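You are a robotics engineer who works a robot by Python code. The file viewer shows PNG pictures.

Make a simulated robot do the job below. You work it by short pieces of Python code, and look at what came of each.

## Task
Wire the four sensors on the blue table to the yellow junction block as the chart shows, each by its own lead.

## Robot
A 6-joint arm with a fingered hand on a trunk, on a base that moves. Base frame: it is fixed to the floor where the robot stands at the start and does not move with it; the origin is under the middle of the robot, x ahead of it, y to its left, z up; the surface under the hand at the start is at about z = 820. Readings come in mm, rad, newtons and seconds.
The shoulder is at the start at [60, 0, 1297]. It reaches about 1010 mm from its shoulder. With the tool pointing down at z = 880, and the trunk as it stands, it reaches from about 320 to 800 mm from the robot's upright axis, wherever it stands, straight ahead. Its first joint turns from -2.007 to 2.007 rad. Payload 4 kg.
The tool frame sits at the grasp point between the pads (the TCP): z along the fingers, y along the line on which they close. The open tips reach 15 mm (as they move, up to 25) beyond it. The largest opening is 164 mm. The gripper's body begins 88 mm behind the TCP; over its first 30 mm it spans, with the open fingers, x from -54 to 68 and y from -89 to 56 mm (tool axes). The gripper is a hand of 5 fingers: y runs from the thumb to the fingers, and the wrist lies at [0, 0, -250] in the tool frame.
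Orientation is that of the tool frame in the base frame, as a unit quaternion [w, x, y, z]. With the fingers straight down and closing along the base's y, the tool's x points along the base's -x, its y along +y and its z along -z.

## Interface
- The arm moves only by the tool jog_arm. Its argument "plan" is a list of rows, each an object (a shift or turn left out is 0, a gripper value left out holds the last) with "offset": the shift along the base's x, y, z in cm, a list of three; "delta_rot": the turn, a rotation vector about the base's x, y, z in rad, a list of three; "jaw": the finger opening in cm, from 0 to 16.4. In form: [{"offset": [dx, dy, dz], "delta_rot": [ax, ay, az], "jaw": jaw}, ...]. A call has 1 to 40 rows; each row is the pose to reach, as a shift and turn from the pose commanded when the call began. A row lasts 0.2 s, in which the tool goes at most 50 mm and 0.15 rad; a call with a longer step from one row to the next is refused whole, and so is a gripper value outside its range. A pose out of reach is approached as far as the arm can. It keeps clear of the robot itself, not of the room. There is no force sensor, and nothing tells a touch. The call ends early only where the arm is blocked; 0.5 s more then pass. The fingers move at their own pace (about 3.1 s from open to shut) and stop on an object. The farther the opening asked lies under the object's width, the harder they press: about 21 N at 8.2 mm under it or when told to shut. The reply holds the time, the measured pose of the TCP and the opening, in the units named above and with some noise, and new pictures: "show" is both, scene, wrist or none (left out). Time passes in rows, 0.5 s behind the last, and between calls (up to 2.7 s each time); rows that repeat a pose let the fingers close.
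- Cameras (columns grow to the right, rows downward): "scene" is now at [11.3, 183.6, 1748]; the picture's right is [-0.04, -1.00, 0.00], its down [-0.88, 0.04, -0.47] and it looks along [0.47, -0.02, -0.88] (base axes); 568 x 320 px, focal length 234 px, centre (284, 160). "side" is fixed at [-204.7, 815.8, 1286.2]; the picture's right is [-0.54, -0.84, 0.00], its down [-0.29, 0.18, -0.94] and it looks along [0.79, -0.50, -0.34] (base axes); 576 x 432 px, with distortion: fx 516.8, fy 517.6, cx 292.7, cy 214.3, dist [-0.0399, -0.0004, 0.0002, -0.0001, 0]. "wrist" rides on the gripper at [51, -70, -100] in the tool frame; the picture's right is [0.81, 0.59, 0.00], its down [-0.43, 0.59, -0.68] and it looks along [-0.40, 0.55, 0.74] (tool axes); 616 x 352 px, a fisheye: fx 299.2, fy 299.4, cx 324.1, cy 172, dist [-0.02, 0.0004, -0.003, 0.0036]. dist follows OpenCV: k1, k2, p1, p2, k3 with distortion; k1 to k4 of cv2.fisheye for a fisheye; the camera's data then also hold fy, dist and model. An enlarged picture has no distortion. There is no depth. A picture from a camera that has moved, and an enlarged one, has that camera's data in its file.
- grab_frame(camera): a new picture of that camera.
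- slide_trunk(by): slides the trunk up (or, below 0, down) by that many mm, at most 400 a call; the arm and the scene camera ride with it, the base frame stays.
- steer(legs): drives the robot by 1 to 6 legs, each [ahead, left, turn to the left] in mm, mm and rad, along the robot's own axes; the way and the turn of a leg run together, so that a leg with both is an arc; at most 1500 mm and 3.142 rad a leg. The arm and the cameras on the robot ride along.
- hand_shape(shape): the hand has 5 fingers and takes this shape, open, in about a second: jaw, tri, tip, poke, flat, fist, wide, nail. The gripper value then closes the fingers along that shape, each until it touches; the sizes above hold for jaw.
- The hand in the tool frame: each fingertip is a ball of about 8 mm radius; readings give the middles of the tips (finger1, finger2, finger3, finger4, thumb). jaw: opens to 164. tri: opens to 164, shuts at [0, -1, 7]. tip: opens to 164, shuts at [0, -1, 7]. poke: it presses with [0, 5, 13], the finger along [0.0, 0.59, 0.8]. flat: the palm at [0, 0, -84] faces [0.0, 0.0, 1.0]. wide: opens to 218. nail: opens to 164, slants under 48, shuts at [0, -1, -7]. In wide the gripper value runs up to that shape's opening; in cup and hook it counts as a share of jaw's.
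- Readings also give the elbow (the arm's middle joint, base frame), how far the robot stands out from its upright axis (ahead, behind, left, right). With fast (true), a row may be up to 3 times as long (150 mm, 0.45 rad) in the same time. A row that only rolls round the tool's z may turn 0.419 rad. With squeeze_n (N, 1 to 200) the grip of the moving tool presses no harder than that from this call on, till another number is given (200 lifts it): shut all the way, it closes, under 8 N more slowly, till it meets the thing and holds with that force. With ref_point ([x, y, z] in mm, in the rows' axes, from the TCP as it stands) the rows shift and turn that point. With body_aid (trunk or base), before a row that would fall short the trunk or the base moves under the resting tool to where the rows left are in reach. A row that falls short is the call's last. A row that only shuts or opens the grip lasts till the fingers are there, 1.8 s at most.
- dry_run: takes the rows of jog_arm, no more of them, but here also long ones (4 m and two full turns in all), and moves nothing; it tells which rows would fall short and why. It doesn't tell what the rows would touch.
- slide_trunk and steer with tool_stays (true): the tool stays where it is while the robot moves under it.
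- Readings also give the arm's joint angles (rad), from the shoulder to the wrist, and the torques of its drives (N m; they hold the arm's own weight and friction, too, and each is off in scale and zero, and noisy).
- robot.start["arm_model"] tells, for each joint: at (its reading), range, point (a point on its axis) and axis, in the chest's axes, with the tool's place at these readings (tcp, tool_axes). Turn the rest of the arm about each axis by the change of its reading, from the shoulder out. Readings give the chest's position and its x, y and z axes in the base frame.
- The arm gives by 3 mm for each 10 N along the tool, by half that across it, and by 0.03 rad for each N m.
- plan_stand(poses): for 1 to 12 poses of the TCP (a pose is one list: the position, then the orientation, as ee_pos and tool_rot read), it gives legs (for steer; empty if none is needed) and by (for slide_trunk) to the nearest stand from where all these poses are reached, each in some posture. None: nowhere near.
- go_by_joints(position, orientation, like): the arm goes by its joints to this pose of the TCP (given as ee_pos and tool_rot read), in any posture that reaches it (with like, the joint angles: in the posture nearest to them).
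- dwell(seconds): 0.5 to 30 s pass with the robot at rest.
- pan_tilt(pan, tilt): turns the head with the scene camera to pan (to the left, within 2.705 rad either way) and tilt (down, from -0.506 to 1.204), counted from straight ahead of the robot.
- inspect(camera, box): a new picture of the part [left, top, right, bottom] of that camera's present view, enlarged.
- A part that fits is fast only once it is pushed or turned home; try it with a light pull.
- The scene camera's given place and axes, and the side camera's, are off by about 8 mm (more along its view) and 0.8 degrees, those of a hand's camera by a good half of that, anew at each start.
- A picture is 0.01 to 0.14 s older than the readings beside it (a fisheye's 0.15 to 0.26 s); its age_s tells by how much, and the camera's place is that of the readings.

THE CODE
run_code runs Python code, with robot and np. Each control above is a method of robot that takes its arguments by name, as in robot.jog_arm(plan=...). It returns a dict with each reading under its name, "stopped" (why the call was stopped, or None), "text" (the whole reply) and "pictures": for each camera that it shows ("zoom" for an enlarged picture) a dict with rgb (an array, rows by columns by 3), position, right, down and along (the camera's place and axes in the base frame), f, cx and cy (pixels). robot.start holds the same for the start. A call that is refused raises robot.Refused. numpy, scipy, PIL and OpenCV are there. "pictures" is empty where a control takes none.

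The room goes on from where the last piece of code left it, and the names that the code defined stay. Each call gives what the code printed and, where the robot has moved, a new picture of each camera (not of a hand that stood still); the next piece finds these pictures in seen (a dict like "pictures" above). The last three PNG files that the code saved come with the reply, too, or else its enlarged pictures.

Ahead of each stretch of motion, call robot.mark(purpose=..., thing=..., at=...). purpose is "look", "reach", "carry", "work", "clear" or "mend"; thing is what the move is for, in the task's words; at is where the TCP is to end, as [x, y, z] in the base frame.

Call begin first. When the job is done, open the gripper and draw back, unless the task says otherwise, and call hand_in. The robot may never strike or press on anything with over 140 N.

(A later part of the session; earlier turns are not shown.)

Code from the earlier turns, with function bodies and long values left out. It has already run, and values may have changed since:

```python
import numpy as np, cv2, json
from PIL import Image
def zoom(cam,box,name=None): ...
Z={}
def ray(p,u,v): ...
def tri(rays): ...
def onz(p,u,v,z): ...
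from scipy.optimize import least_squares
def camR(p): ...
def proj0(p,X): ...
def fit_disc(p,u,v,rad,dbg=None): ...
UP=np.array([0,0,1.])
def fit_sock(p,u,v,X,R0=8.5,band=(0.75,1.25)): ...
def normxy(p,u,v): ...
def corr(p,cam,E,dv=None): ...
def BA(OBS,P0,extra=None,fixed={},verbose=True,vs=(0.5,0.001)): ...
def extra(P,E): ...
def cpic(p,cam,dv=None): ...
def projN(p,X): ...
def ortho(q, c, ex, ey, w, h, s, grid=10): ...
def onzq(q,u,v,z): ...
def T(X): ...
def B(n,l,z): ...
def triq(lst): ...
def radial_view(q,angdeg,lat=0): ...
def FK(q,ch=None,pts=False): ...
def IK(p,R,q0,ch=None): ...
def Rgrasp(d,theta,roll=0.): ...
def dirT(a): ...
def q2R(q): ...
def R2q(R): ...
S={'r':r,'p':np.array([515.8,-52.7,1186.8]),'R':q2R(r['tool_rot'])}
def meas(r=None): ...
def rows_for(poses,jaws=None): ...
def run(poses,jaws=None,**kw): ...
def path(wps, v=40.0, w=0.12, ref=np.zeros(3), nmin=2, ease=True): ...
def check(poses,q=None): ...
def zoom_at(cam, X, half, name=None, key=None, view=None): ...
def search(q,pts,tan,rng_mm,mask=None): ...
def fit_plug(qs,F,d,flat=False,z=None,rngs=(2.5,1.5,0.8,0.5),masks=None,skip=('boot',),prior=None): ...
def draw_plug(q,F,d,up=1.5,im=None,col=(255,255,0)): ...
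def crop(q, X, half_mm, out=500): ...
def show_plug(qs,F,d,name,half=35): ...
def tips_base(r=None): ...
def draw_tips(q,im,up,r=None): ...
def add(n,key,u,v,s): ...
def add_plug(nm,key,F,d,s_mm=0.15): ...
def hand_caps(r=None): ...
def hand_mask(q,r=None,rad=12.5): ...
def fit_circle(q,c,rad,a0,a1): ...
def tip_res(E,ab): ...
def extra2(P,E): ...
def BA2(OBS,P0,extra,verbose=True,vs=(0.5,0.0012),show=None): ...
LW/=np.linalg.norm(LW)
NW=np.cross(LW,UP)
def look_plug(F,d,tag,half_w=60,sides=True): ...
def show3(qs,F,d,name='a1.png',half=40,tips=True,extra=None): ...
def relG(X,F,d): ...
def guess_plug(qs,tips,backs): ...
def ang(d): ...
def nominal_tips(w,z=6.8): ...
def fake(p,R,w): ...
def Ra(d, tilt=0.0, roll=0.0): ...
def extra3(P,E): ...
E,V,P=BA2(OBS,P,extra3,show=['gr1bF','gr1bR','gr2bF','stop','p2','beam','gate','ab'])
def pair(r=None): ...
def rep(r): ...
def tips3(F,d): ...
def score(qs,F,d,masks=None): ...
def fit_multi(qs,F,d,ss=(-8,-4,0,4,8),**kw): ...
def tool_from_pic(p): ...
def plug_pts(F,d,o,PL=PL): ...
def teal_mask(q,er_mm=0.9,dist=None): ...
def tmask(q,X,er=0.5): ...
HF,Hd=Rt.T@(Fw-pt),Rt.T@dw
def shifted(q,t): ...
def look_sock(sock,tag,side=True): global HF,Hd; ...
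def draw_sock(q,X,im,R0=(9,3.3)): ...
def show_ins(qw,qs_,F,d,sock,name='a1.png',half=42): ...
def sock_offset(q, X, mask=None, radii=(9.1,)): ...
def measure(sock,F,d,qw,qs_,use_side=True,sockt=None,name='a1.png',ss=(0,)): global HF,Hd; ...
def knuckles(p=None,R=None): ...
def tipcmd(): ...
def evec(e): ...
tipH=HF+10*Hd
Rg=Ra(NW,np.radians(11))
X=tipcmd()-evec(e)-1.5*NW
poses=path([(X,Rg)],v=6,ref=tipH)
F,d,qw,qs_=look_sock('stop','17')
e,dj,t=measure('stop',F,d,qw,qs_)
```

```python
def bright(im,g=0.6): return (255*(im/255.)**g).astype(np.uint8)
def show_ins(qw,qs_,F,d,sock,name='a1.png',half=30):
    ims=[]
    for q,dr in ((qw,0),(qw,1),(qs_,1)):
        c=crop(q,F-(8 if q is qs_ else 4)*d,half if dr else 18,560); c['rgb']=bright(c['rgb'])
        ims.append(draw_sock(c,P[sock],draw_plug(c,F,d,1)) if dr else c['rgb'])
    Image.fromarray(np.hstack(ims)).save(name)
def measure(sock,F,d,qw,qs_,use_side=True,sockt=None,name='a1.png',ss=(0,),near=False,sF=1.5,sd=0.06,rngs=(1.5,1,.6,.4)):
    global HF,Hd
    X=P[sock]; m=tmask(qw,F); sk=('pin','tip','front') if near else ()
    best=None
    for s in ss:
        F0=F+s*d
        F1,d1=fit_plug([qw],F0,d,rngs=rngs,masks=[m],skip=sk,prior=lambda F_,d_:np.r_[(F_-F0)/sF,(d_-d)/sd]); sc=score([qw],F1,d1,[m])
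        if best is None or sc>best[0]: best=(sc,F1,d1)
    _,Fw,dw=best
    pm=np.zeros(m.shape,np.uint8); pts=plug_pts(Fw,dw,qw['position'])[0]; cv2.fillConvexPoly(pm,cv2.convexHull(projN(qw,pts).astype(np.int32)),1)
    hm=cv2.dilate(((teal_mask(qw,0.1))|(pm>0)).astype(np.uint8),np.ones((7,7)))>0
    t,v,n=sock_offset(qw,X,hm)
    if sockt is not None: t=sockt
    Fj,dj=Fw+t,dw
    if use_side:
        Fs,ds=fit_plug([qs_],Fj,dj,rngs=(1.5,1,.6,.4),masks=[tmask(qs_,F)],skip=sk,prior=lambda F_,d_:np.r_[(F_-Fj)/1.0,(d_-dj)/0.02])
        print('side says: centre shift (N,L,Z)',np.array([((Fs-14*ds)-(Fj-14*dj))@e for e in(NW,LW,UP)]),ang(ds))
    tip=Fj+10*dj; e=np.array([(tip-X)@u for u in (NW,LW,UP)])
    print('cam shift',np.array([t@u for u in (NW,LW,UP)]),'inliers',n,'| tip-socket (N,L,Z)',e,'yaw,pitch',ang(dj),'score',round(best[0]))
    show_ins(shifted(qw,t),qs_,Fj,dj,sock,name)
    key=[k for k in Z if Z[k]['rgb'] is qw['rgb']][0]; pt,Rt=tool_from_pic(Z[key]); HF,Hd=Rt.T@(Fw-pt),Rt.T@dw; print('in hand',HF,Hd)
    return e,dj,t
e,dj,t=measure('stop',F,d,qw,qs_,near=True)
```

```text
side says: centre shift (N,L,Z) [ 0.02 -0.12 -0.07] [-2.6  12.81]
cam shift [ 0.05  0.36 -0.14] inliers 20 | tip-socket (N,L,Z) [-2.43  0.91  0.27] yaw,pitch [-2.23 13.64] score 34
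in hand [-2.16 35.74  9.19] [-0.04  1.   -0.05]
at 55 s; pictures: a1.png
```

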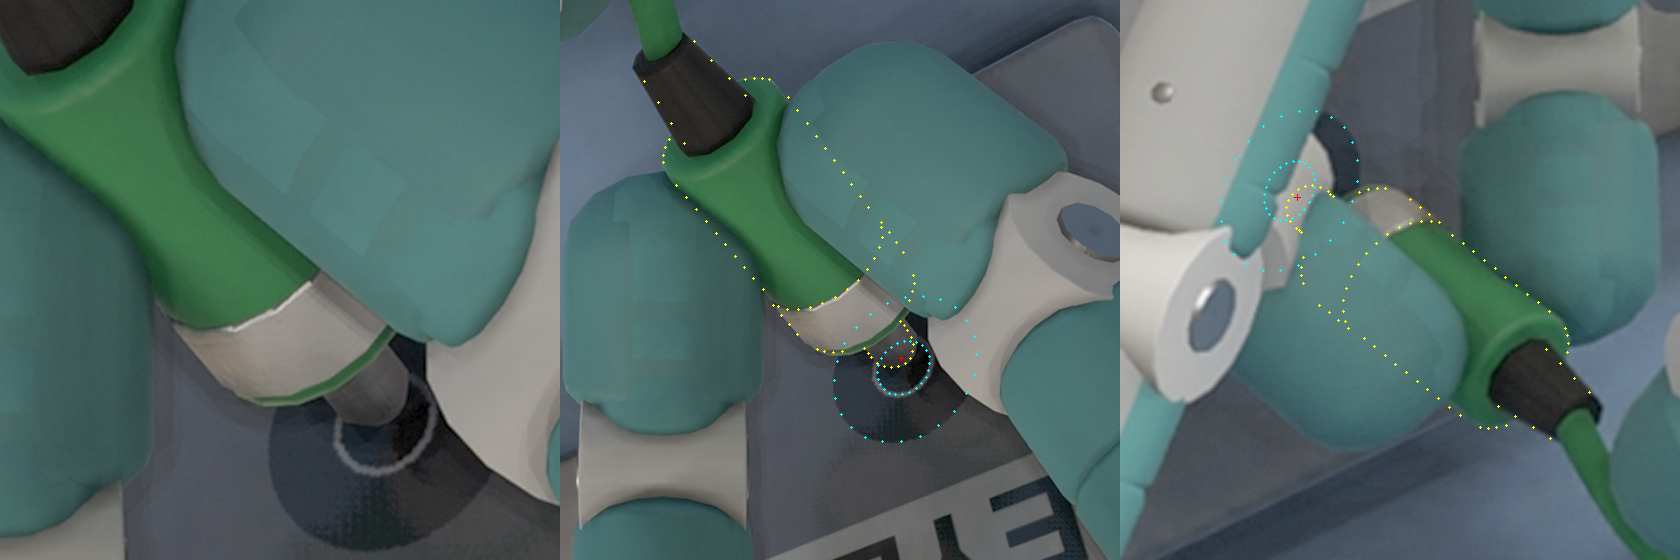

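```python
tipH=HF+10*Hd
X=tipcmd()+6.3*NW-0.6*LW-0.2*UP
poses=path([(X,S['R'])],v=2.5,ref=tipH); print('knuckles then',knuckles(*poses[-1]))
r=run(poses)
```

```text
knuckles then [ -1.6   -7.21 -16.33]
t 56.5 stopped None tcp(T) [-42.77 201.74 864.8 ] err [ 0.55 -0.28 -1.53] rot err mrad [-4.39  4.    0.26] w 21.8
  q [-0.85  1.24  0.    0.58 -0.1   1.16  0.52] tq [  1.64 -27.96   0.44 -11.98  -0.45  -0.87  -0.08] chest z 1098.3
  tips f2,f3,th [[10.9, 15.4, 5.7], [-10.8, 13.7, 6.0], [0.1, -19.7, 6.7]]
at 57 s; pictures: scene, wrist, side
```

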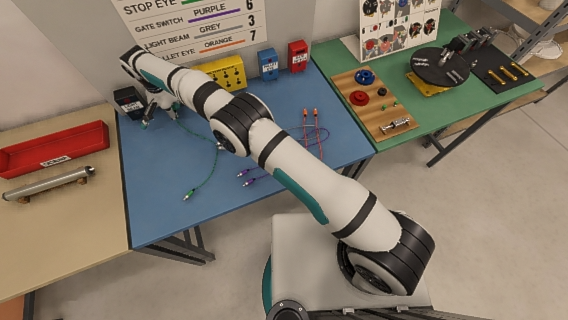

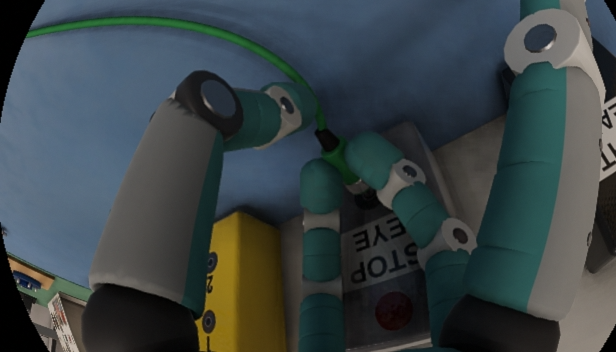

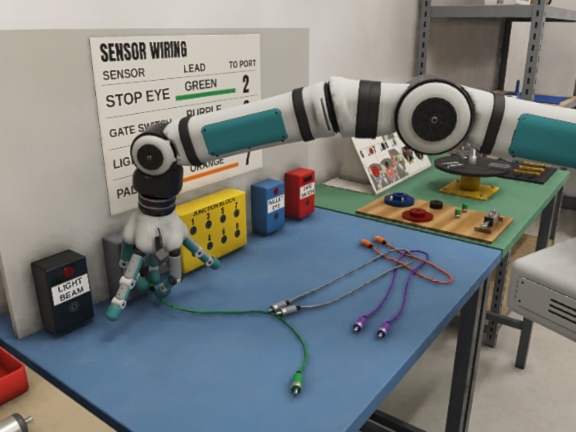

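```python
F,d,qw,qs_=look_sock('stop','18'); e,dj,t=measure('stop',F,d,qw,qs_,near=True,ss=(-3,0)); print(knuckles())
```

```text
side says: centre shift (N,L,Z) [0.1  0.12 0.01] [-4.68 12.  ]
cam shift [0.71 0.23 0.93] inliers 25 | tip-socket (N,L,Z) [ 1.76 -0.34 -0.35] yaw,pitch [-3.14 12.78] score 34
in hand [-2.79 34.37 10.4 ] [-0.05  1.   -0.04]
[ -0.19  -6.84 -16.99]
at 57 s; pictures: a1.png
```

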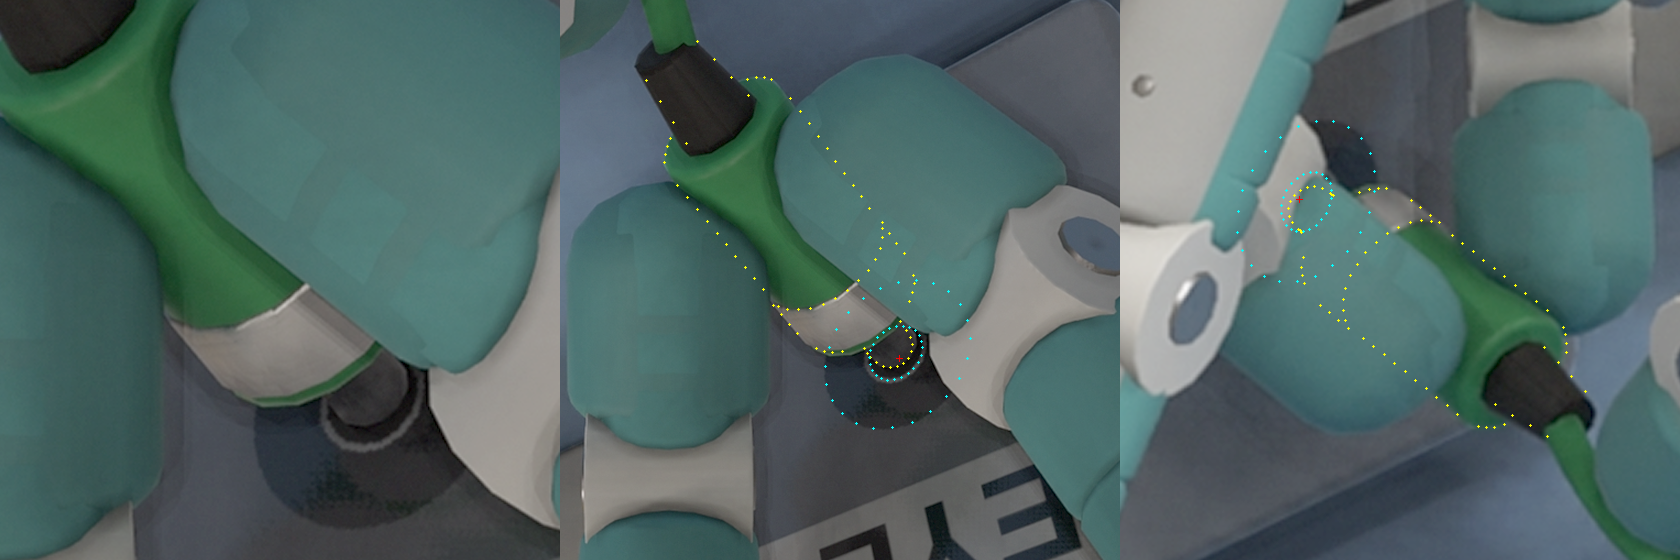

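```python
pinH=np.array([-1.5,14.5,9.0])
X=S['p']+S['R']@pinH
poses=path([(X+4.5*UP-0.3*NW,Ra(NW,np.radians(19)))],v=2,w=0.035,ref=pinH); print(len(poses),'knuckles then',knuckles(*poses[-1]))
r=run(poses)
```

```text
5 knuckles then [ -8.75 -10.7  -18.29]
t 57.9 stopped None tcp(T) [-45.44 202.33 868.3 ] err [-1.13  0.31 -0.25] rot err mrad [-3.19  1.91 -2.4 ] w 21.3
  q [-0.87  1.08  0.    0.89 -0.21  0.89  0.62] tq [  2.14 -27.86  -0.1  -11.93  -0.6   -1.08  -0.07] chest z 1098.3
  tips f2,f3,th [[11.2, 16.0, 6.9], [-10.3, 15.2, 7.2], [0.1, -19.7, 6.7]]
at 58 s; pictures: scene, wrist, side
```

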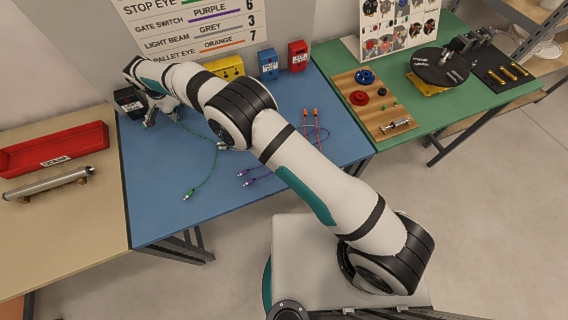

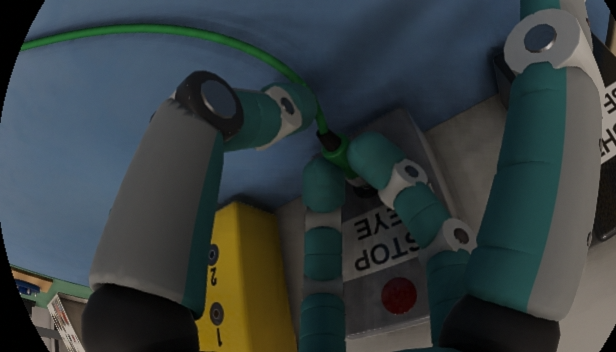

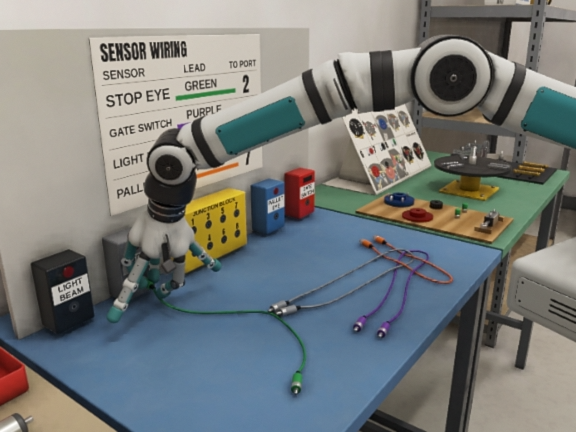

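```python
F,d,qw,qs_=look_sock('stop','19')
d1=np.cos(np.radians(6))*NW+np.sin(np.radians(6))*UP; F1=P['stop']-8.5*d1
Image.fromarray(np.hstack([bright(draw_plug(crop(qw,F1-8*d1,30,560),F,d,1)),bright(draw_plug(crop(qw,F1-8*d1,30,560),F1,d1,1)),bright(draw_plug(crop(qs_,F1-8*d1,30,560),F1,d1,1))])).save('a1.png')
```

```text
at 58 s; pictures: a1.png
```

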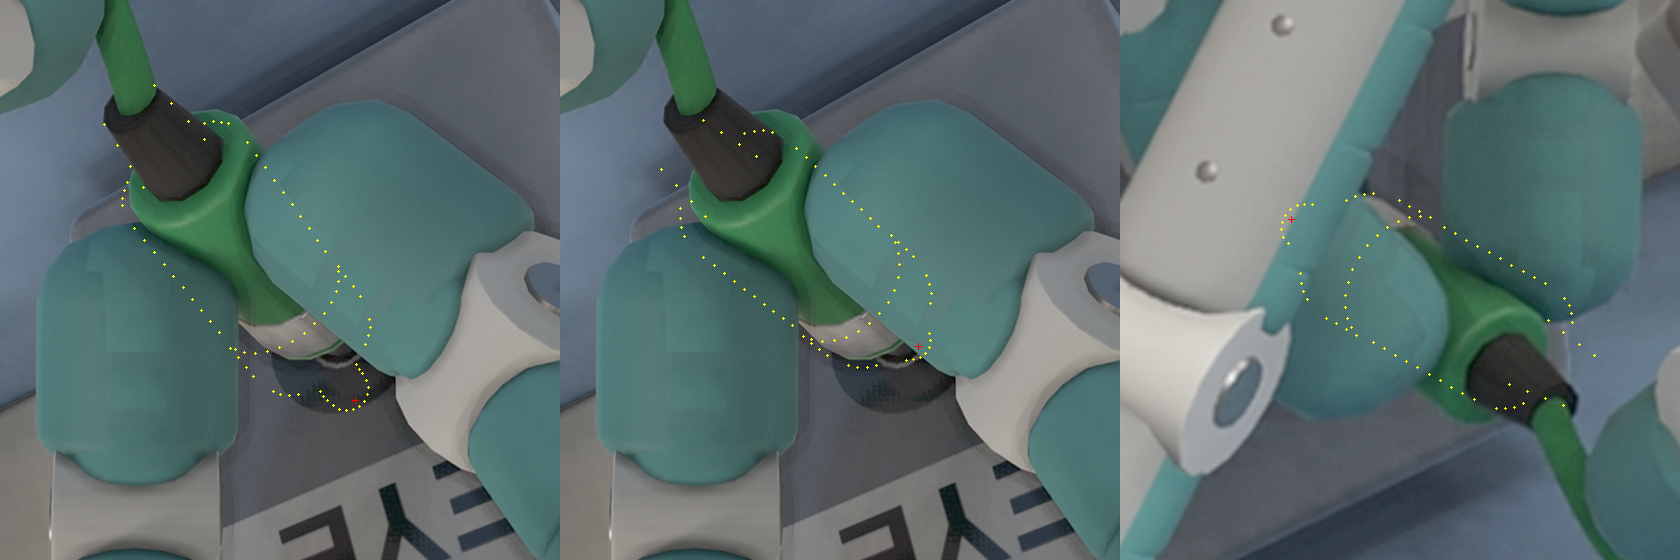

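```python
def dvec(yaw,pitch): return np.cos(np.radians(pitch))*dirT(yaw)+np.sin(np.radians(pitch))*UP
def measure_in(sock,qw,qs_,depths=(1.5,),yaws=(-10,-5,0,5),pitches=(0,5,10),name='a1.png',t=None,side=True,slat=0.7):
    global HF,Hd
    X=P[sock]; m=tmask(qw,X); ms=tmask(qs_,X); sk=('pin','tip')
    qq=shifted(qw,np.zeros(3) if t is None else t); res=[]
    qs=[qq,qs_] if side else [qq]; mk=[m,ms] if side else [m]
    for dp in depths:
        for y in yaws:
            for pt_ in pitches:
                d0=dvec(y,pt_); F0=X+(dp-10)*d0
                def pr(F_,d_):
                    w=F_+8*d_-X; w=w-d_*((w@NW)/(d_@NW)); return [w@LW/slat,w[2]/slat]
                F1,d1=fit_plug(qs,F0,d0,rngs=(2,1.2,.6,.4),masks=mk,skip=sk,prior=pr); res.append((score(qs,F1,d1,mk),F1,d1))
    res.sort(key=lambda x:-x[0]); _,F1,d1=res[0]
    for sc_,Fa,da in res[:3]: print(round(sc_,1),np.array([(Fa+10*da-X)@u for u in (NW,LW,UP)]),ang(da))
    show_ins(qq,qs_,F1,d1,sock,name)
    key=[k for k in Z if Z[k]['rgb'] is qw['rgb']][0]; pt,Rt=tool_from_pic(Z[key]); HF,Hd=Rt.T@(F1-(qq['position']-qw['position'])-pt),Rt.T@d1; print('in hand',HF,Hd)
    return F1,d1
F1,d1=measure_in('stop',qw,qs_)
```

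```text
50.5 [ 2.29 -0.84 -0.16] [-2.77 10.55]
50.1 [ 2.32 -0.86 -0.21] [-2.8  10.45]
50.0 [ 2.25 -0.86 -0.19] [-2.88 10.42]
in hand [-2.11 34.49 16.32] [-0.04  0.99  0.14]
at 58 s; pictures: a1.png
```

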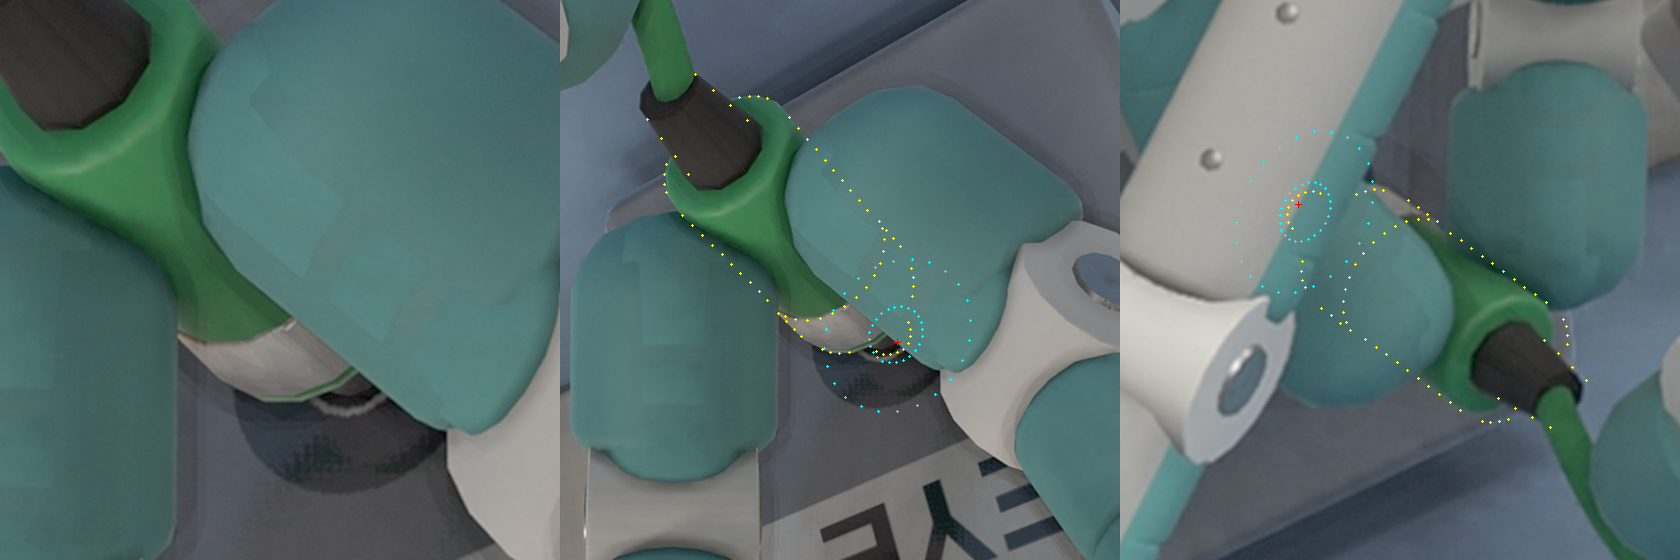

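```python
p0=S['p'].copy()
r=run([(p0+a*NW-b*UP,S['R']) for a,b in ((1.5,0.5),(3.5,1),(5.5,1.3))]); print(knuckles())
```

```text
t 59.1 stopped None tcp(T) [-40.66 203.08 866.8 ] err [-1.85  1.06 -0.45] rot err mrad [-3.19  1.91 -2.4 ] w 22.6
  q [-0.87  1.1   0.    0.85 -0.2   0.91  0.62] tq [  4.52 -28.37   0.08 -13.36  -1.04  -2.17  -0.07] chest z 1097.5
  tips f2,f3,th [[10.8, 13.9, 5.9], [-10.8, 13.1, 5.1], [0.2, -19.5, 6.8]]
[ -6.04  -8.37 -15.97]
at 59 s; pictures: scene, wrist, side
```

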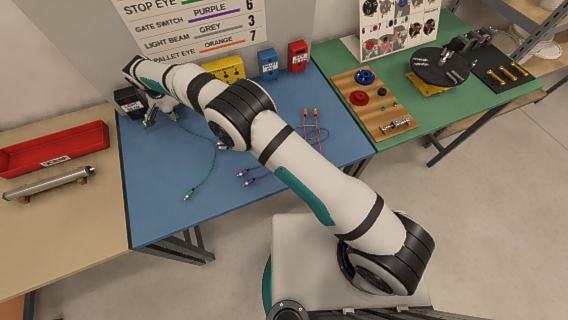

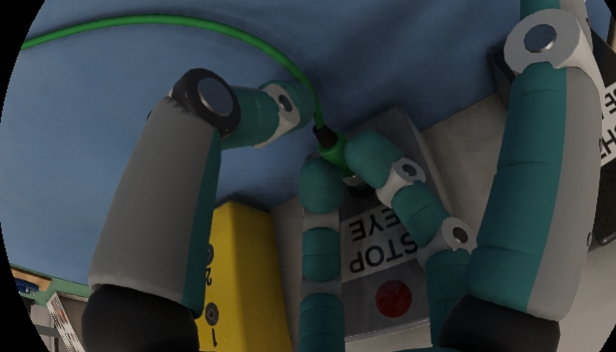

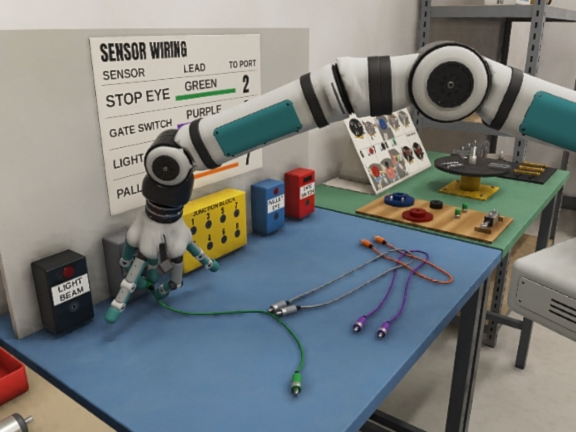

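```python
F,d,qw,qs_=look_sock('stop','20')
F1,d1=measure_in('stop',qw,qs_,depths=(2,5,8),yaws=(-4,),pitches=(2,10))
```

```text
52.4 [ 3.24 -0.52  0.78] [-3.54 15.67]
27.8 [6.99 0.12 2.51] [-0.1  19.42]
27.5 [11.44 -2.1  -3.7 ] [-4.58 -0.2 ]
in hand [-3.15 32.13 14.31] [-0.06  1.    0.05]
at 59 s; pictures: a1.png
```

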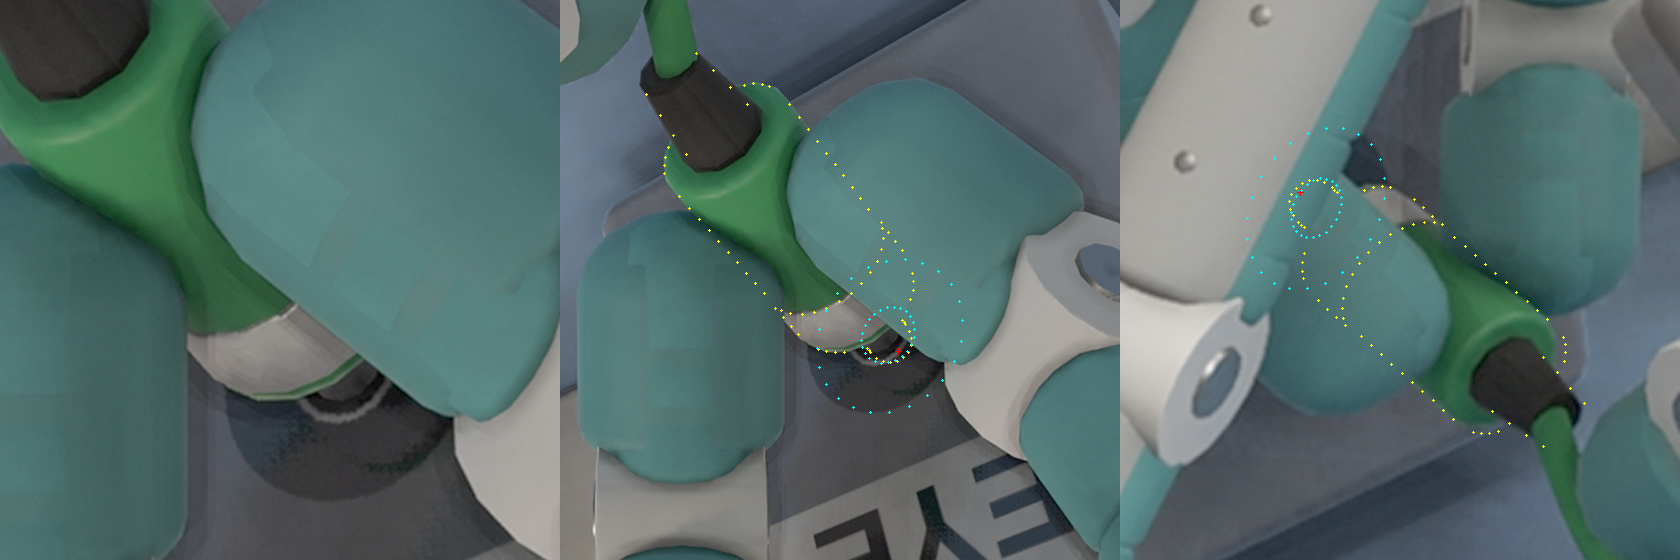

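```python
tip19=np.array([-2.11,34.49,16.32])+10*np.array([-0.04,0.99,0.14])
X19=p0+S['R']@tip19
poses=path([(X19+0.3*NW,S['R']),(X19-0.3*UP,Ra(dirT(1.5),np.radians(12)))],v=2.5,w=0.04,ref=tip19); print(len(poses),'knuckles then',knuckles(*poses[-1]))
r=run(poses); print(knuckles())
```

```text
7 knuckles then [ -2.54  -9.51 -19.59]
t 61.0 stopped None tcp(T) [-44.8  200.06 874.5 ] err [-1.09 -0.73  0.45] rot err mrad [ 4.71  2.43 -2.84] w 22.6
  q [-0.85  1.19  0.    0.66 -0.1   1.1   0.5 ] tq [  1.87 -27.1    0.05 -11.11  -0.34  -0.87  -0.07] chest z 1096.8
  tips f2,f3,th [[11.0, 16.6, 6.8], [-10.6, 16.8, 7.3], [-0.2, -19.7, 6.7]]
[ -3.04  -8.11 -17.02]
at 61 s; pictures: scene, wrist, side
```

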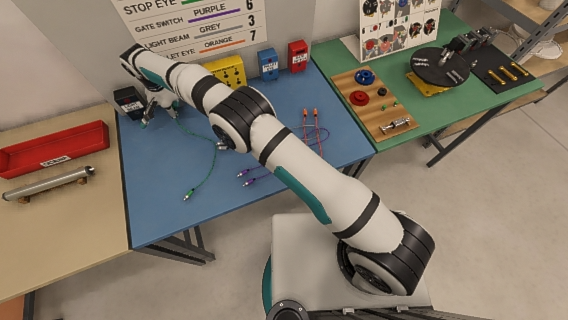

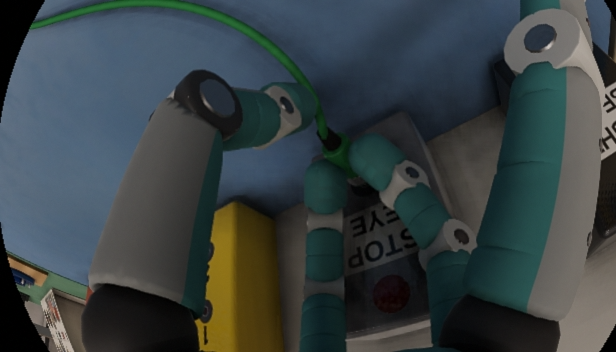

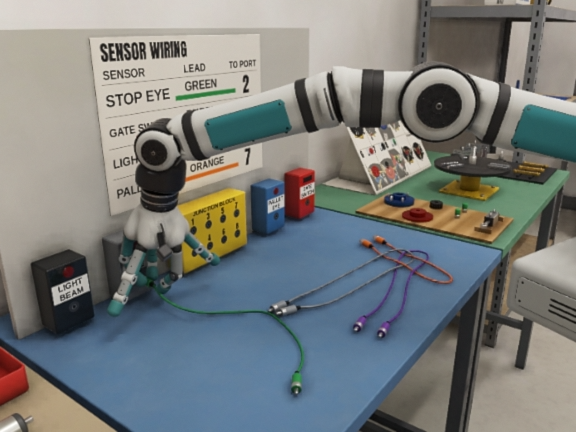

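```python
F,d,qw,qs_=look_sock('stop','21')
F1,d1=measure_in('stop',qw,qs_,depths=(2,5),yaws=(-2,),pitches=(2,7,12))
```

```text
43.5 [ 3.22 -0.81  0.72] [-3.24  3.38]
43.0 [ 3.19 -0.86  0.67] [-3.39  3.23]
42.8 [ 3.25 -0.85  0.62] [-3.35  3.19]
in hand [-3.01 34.56 17.06] [-0.08  0.99  0.15]
at 61 s; pictures: a1.png
```

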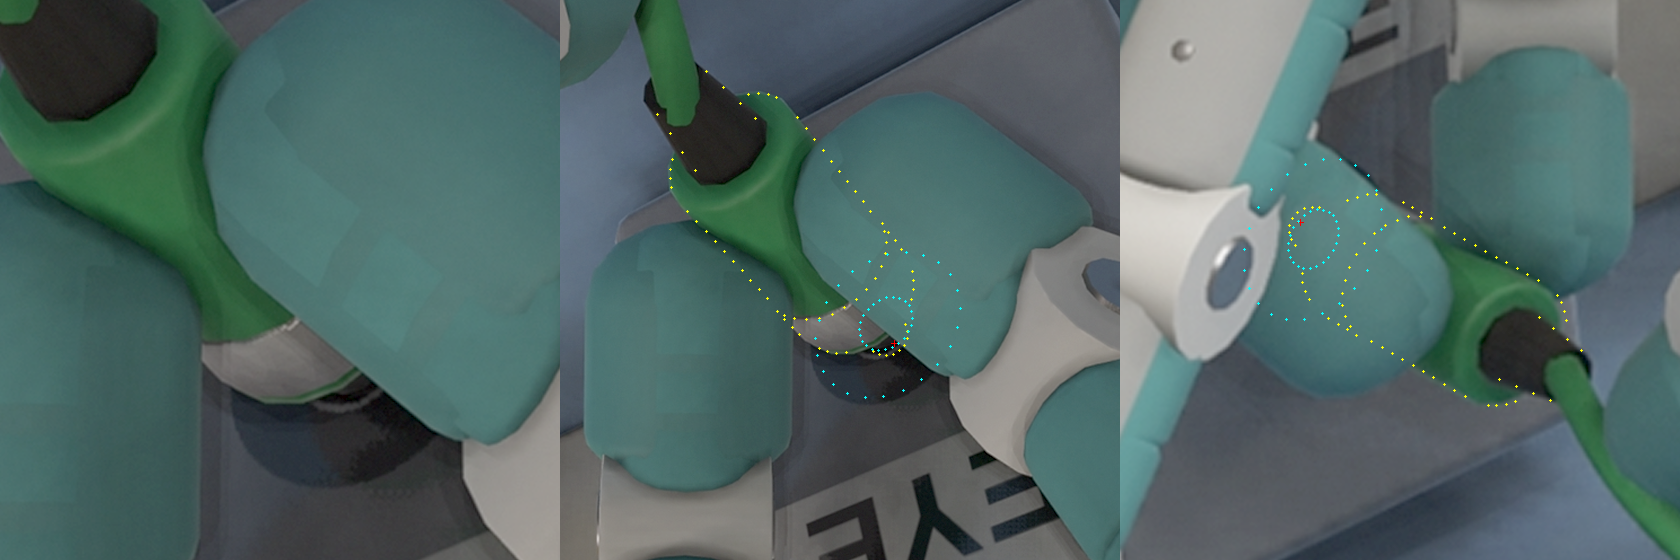

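```python
p0=S['p'].copy()
r=run([(p0+a*NW,S['R']) for a in (1.5,3,4.2)]); print(knuckles())
```

```text
t 62.1 stopped None tcp(T) [-41.14 202.09 873.8 ] err [-1.62  1.3  -0.25] rot err mrad [ 5.1  -4.51 -7.54] w 21.5
  q [-0.85  1.2   0.    0.63 -0.1   1.11  0.5 ] tq [  4.2  -28.05   0.34 -12.4   -1.19  -2.18  -0.27] chest z 1096.7
  tips f2,f3,th [[11.4, 13.5, 5.9], [-11.1, 13.8, 5.7], [0.5, -19.8, 7.4]]
[ -0.42  -6.71 -16.64]
at 62 s; pictures: scene, wrist, side
```

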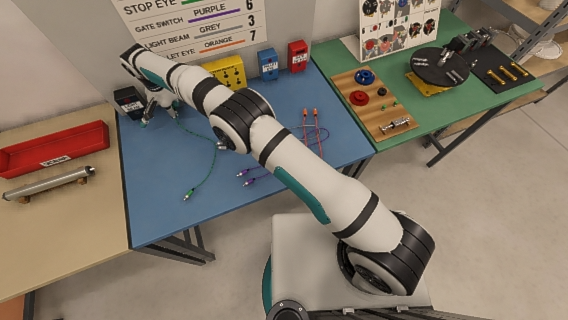

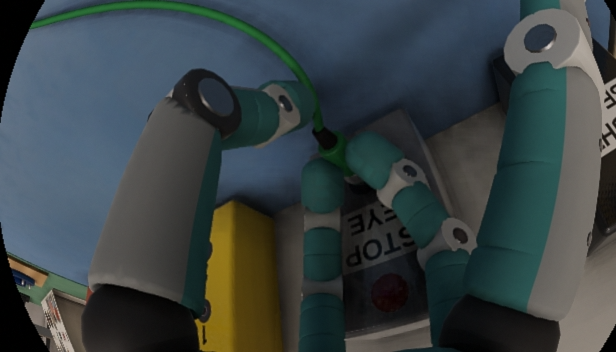

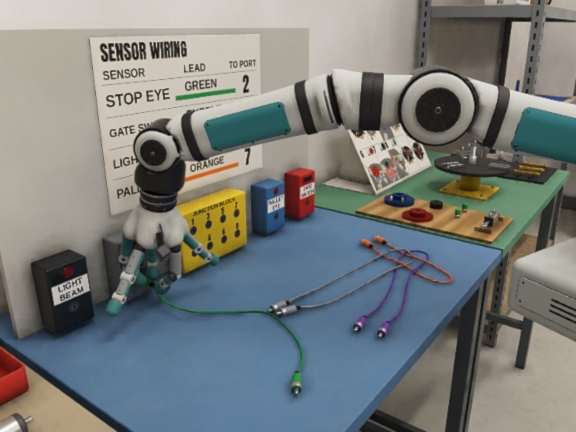

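```python
F,d,qw,qs_=look_sock('stop','22')
F1,d1=measure_in('stop',qw,qs_,depths=(3,6),yaws=(-2,),pitches=(2,7))
```

```text
49.4 [ 3.82 -0.29  0.26] [-2.09  2.7 ]
49.3 [ 3.82 -0.32  0.22] [-2.15  2.64]
49.2 [ 3.84 -0.39  0.14] [-2.24  2.56]
in hand [-2.75 31.82 15.99] [-0.06  0.98  0.17]
at 62 s; pictures: a1.png
```

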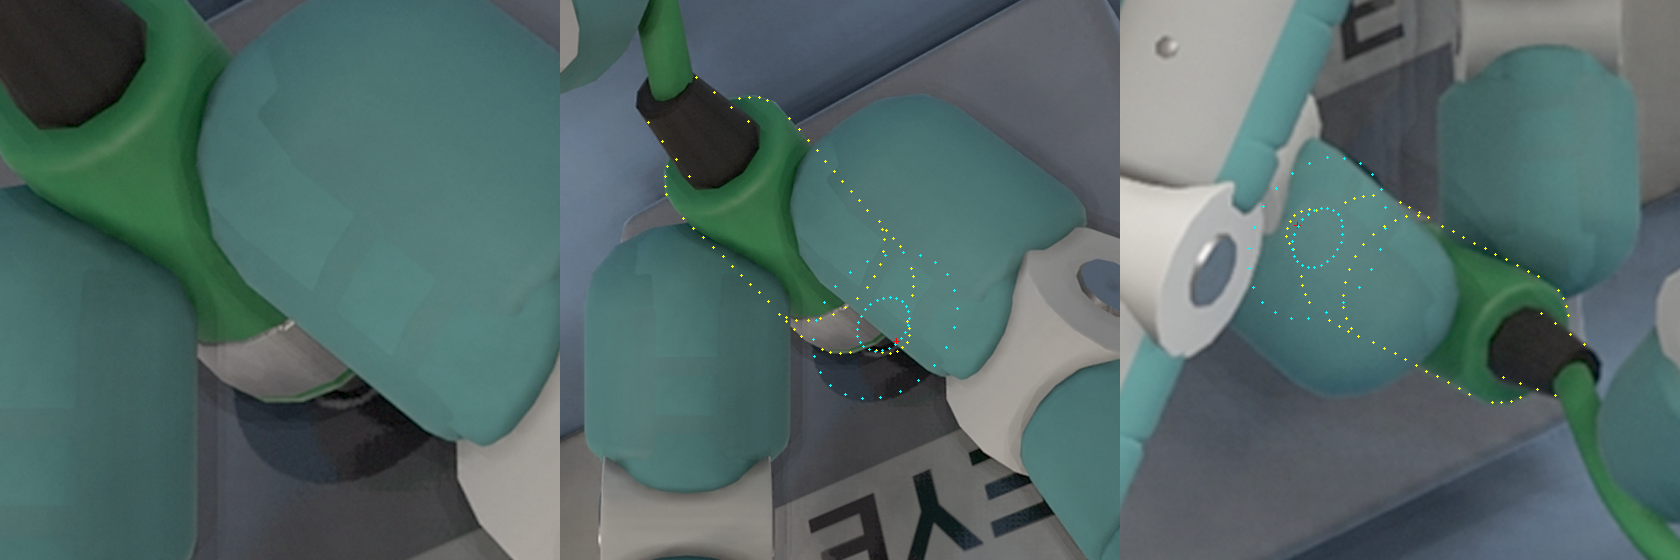

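```python
pinH=np.array([-1.8,15.5,13.3])
X=S['p']+S['R']@pinH
poses=path([(X-2*NW,S['R']),(X-2.2*NW+0.8*UP,Ra(dirT(1.5),np.radians(23)))],v=2.5,w=0.04,ref=pinH); print(len(poses),'knuckles then',knuckles(*poses[-1]))
r=run(poses); print(knuckles())
```

```text
7 knuckles then [-11.52 -11.81 -18.44]
t 64.0 stopped None tcp(T) [-43.82 200.11 870.6 ] err [-0.56 -0.64 -0.65] rot err mrad [-1.75  6.57 -2.2 ] w 21.3
  q [-0.88  1.03  0.    1.   -0.26  0.77  0.65] tq [  1.89 -26.84   0.41 -12.17  -0.58  -1.19  -0.03] chest z 1097.4
  tips f2,f3,th [[11.5, 15.5, 6.4], [-10.8, 15.6, 7.3], [0.6, -17.5, 6.9]]
[-11.97 -11.26 -16.76]
at 64 s; pictures: scene, wrist, side
```

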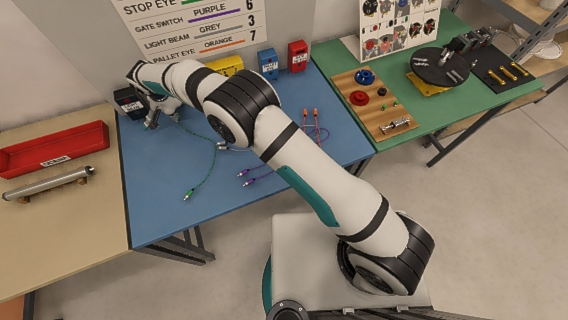

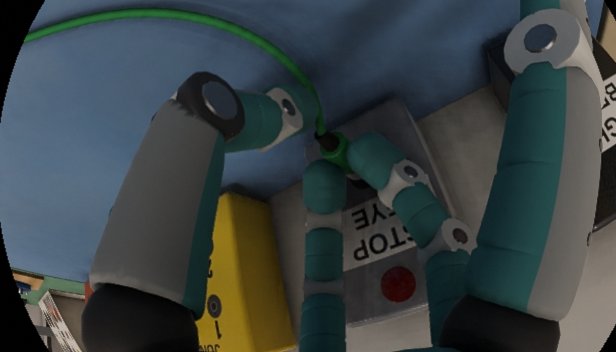

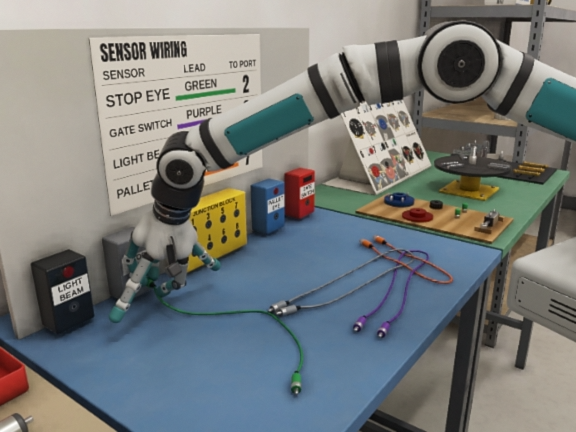

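```python
F,d,qw,qs_=look_sock('stop','23')
F1,d1=measure_in('stop',qw,qs_,depths=(2,5),yaws=(-2,),pitches=(2,7,12))
```

```text
38.6 [6.16 1.11 0.98] [3.51 8.62]
35.3 [ 8.4  -2.82 -1.33] [-0.92  6.44]
34.6 [ 8.54 -2.47 -1.21] [0.14 7.07]
in hand [-0.44 34.11 20.84] [0.04 0.97 0.24]
at 67 s; pictures: a1.png
```

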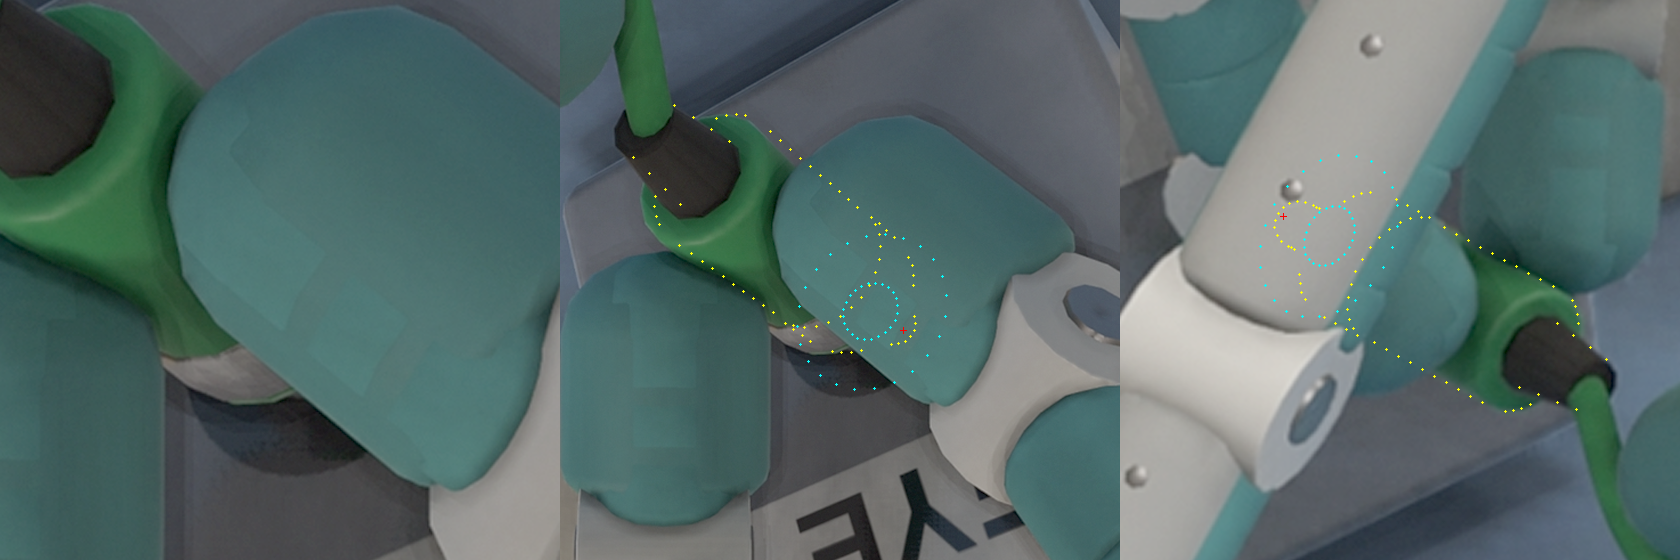

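```python
F1,d1=measure_in('stop',qw,qs_,depths=(2.5,4),yaws=(-6,-3),pitches=(5,8,11),slat=0.4)
Z['sx']=zoom('side',[110,240,240,340],'a2.png')
```

```text
33.7 [ 6.57 -1.02  0.11] [0.09 7.11]
32.5 [5.03 0.09 0.6 ] [-0.17  6.18]
32.2 [ 5.57 -1.66  0.1 ] [-2.72  5.68]
in hand [-1.99 34.18 21.52] [-0.02  0.96  0.27]
at 67 s; pictures: a1.png, a2.png
```

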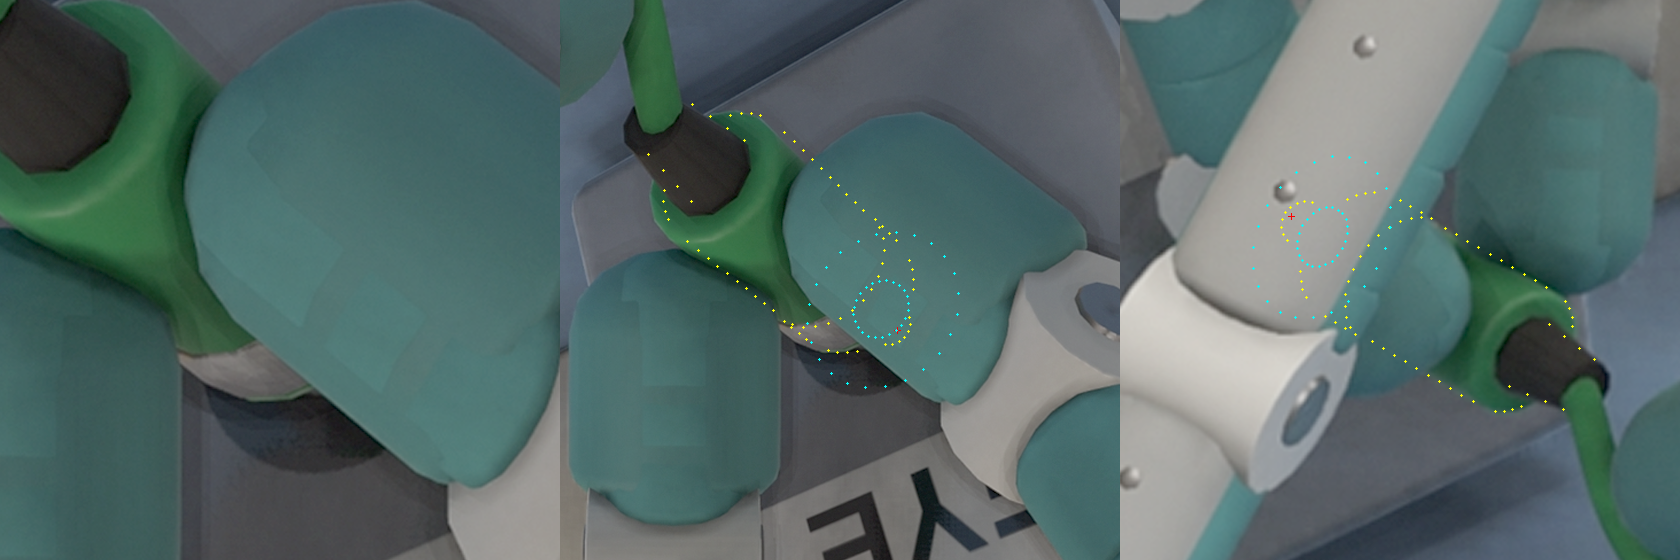

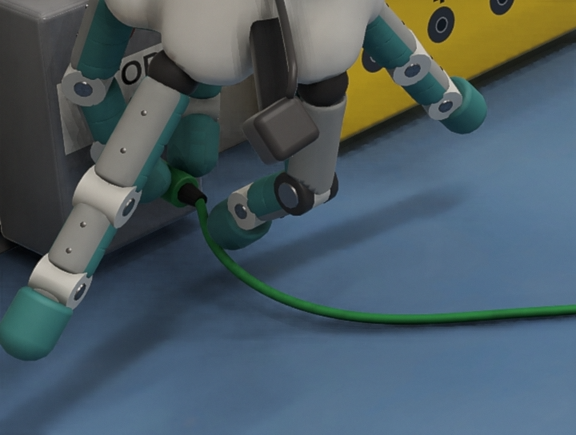

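```python
p0=S['p'].copy()
r=run([(p0+a*NW,S['R']) for a in (2.5,5,7.5)]); print(knuckles())
```

```text
t 68.4 stopped None tcp(T) [-38.92 201.45 871.6 ] err [-3.17  0.71  0.35] rot err mrad [-5.02  5.93 -0.04] w 22.3
  q [-0.88  1.05  0.    0.96 -0.25  0.8   0.64] tq [  3.52 -26.2    0.51 -11.93  -0.83  -1.34   0.01] chest z 1097.5
  tips f2,f3,th [[11.3, 13.2, 4.9], [-10.6, 10.9, 5.0], [0.1, -20.9, 7.0]]
[ -8.14  -8.72 -15.55]
at 68 s; pictures: scene, wrist, side
```

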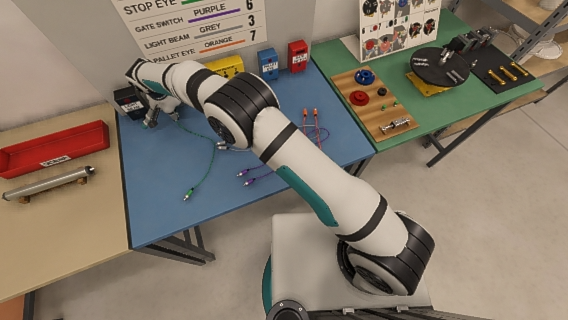

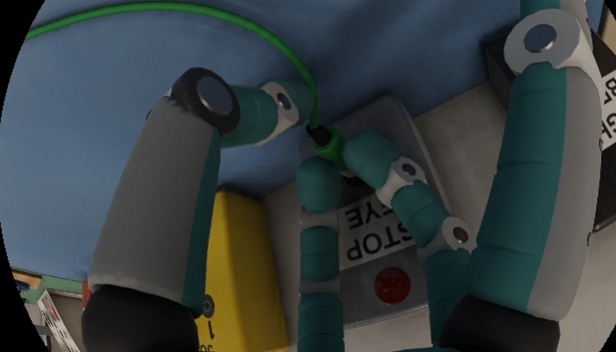

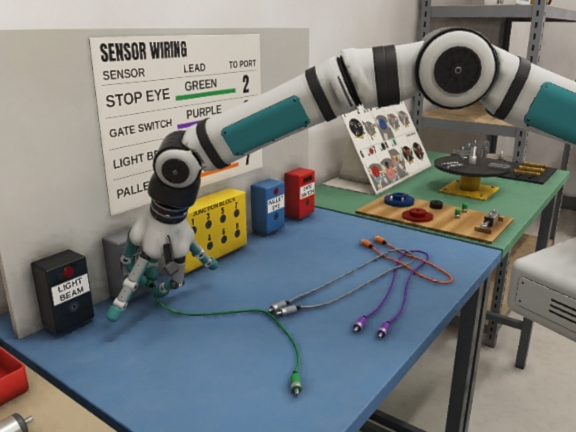

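```python
F,d,qw,qs_=look_sock('stop','24')
F1,d1=measure_in('stop',qw,qs_,depths=(4,7,10),yaws=(-2,),pitches=(0,7),slat=0.4)
```

```text
45.9 [ 3.66 -0.16  0.39] [-0.65  8.05]
35.0 [6.73 0.37 1.44] [ 1.08 10.03]
32.9 [6.29 5.5  7.43] [ 9.68 19.34]
in hand [-2.65 27.59 18.39] [-0.03  0.97  0.25]
at 69 s; pictures: a1.png
```

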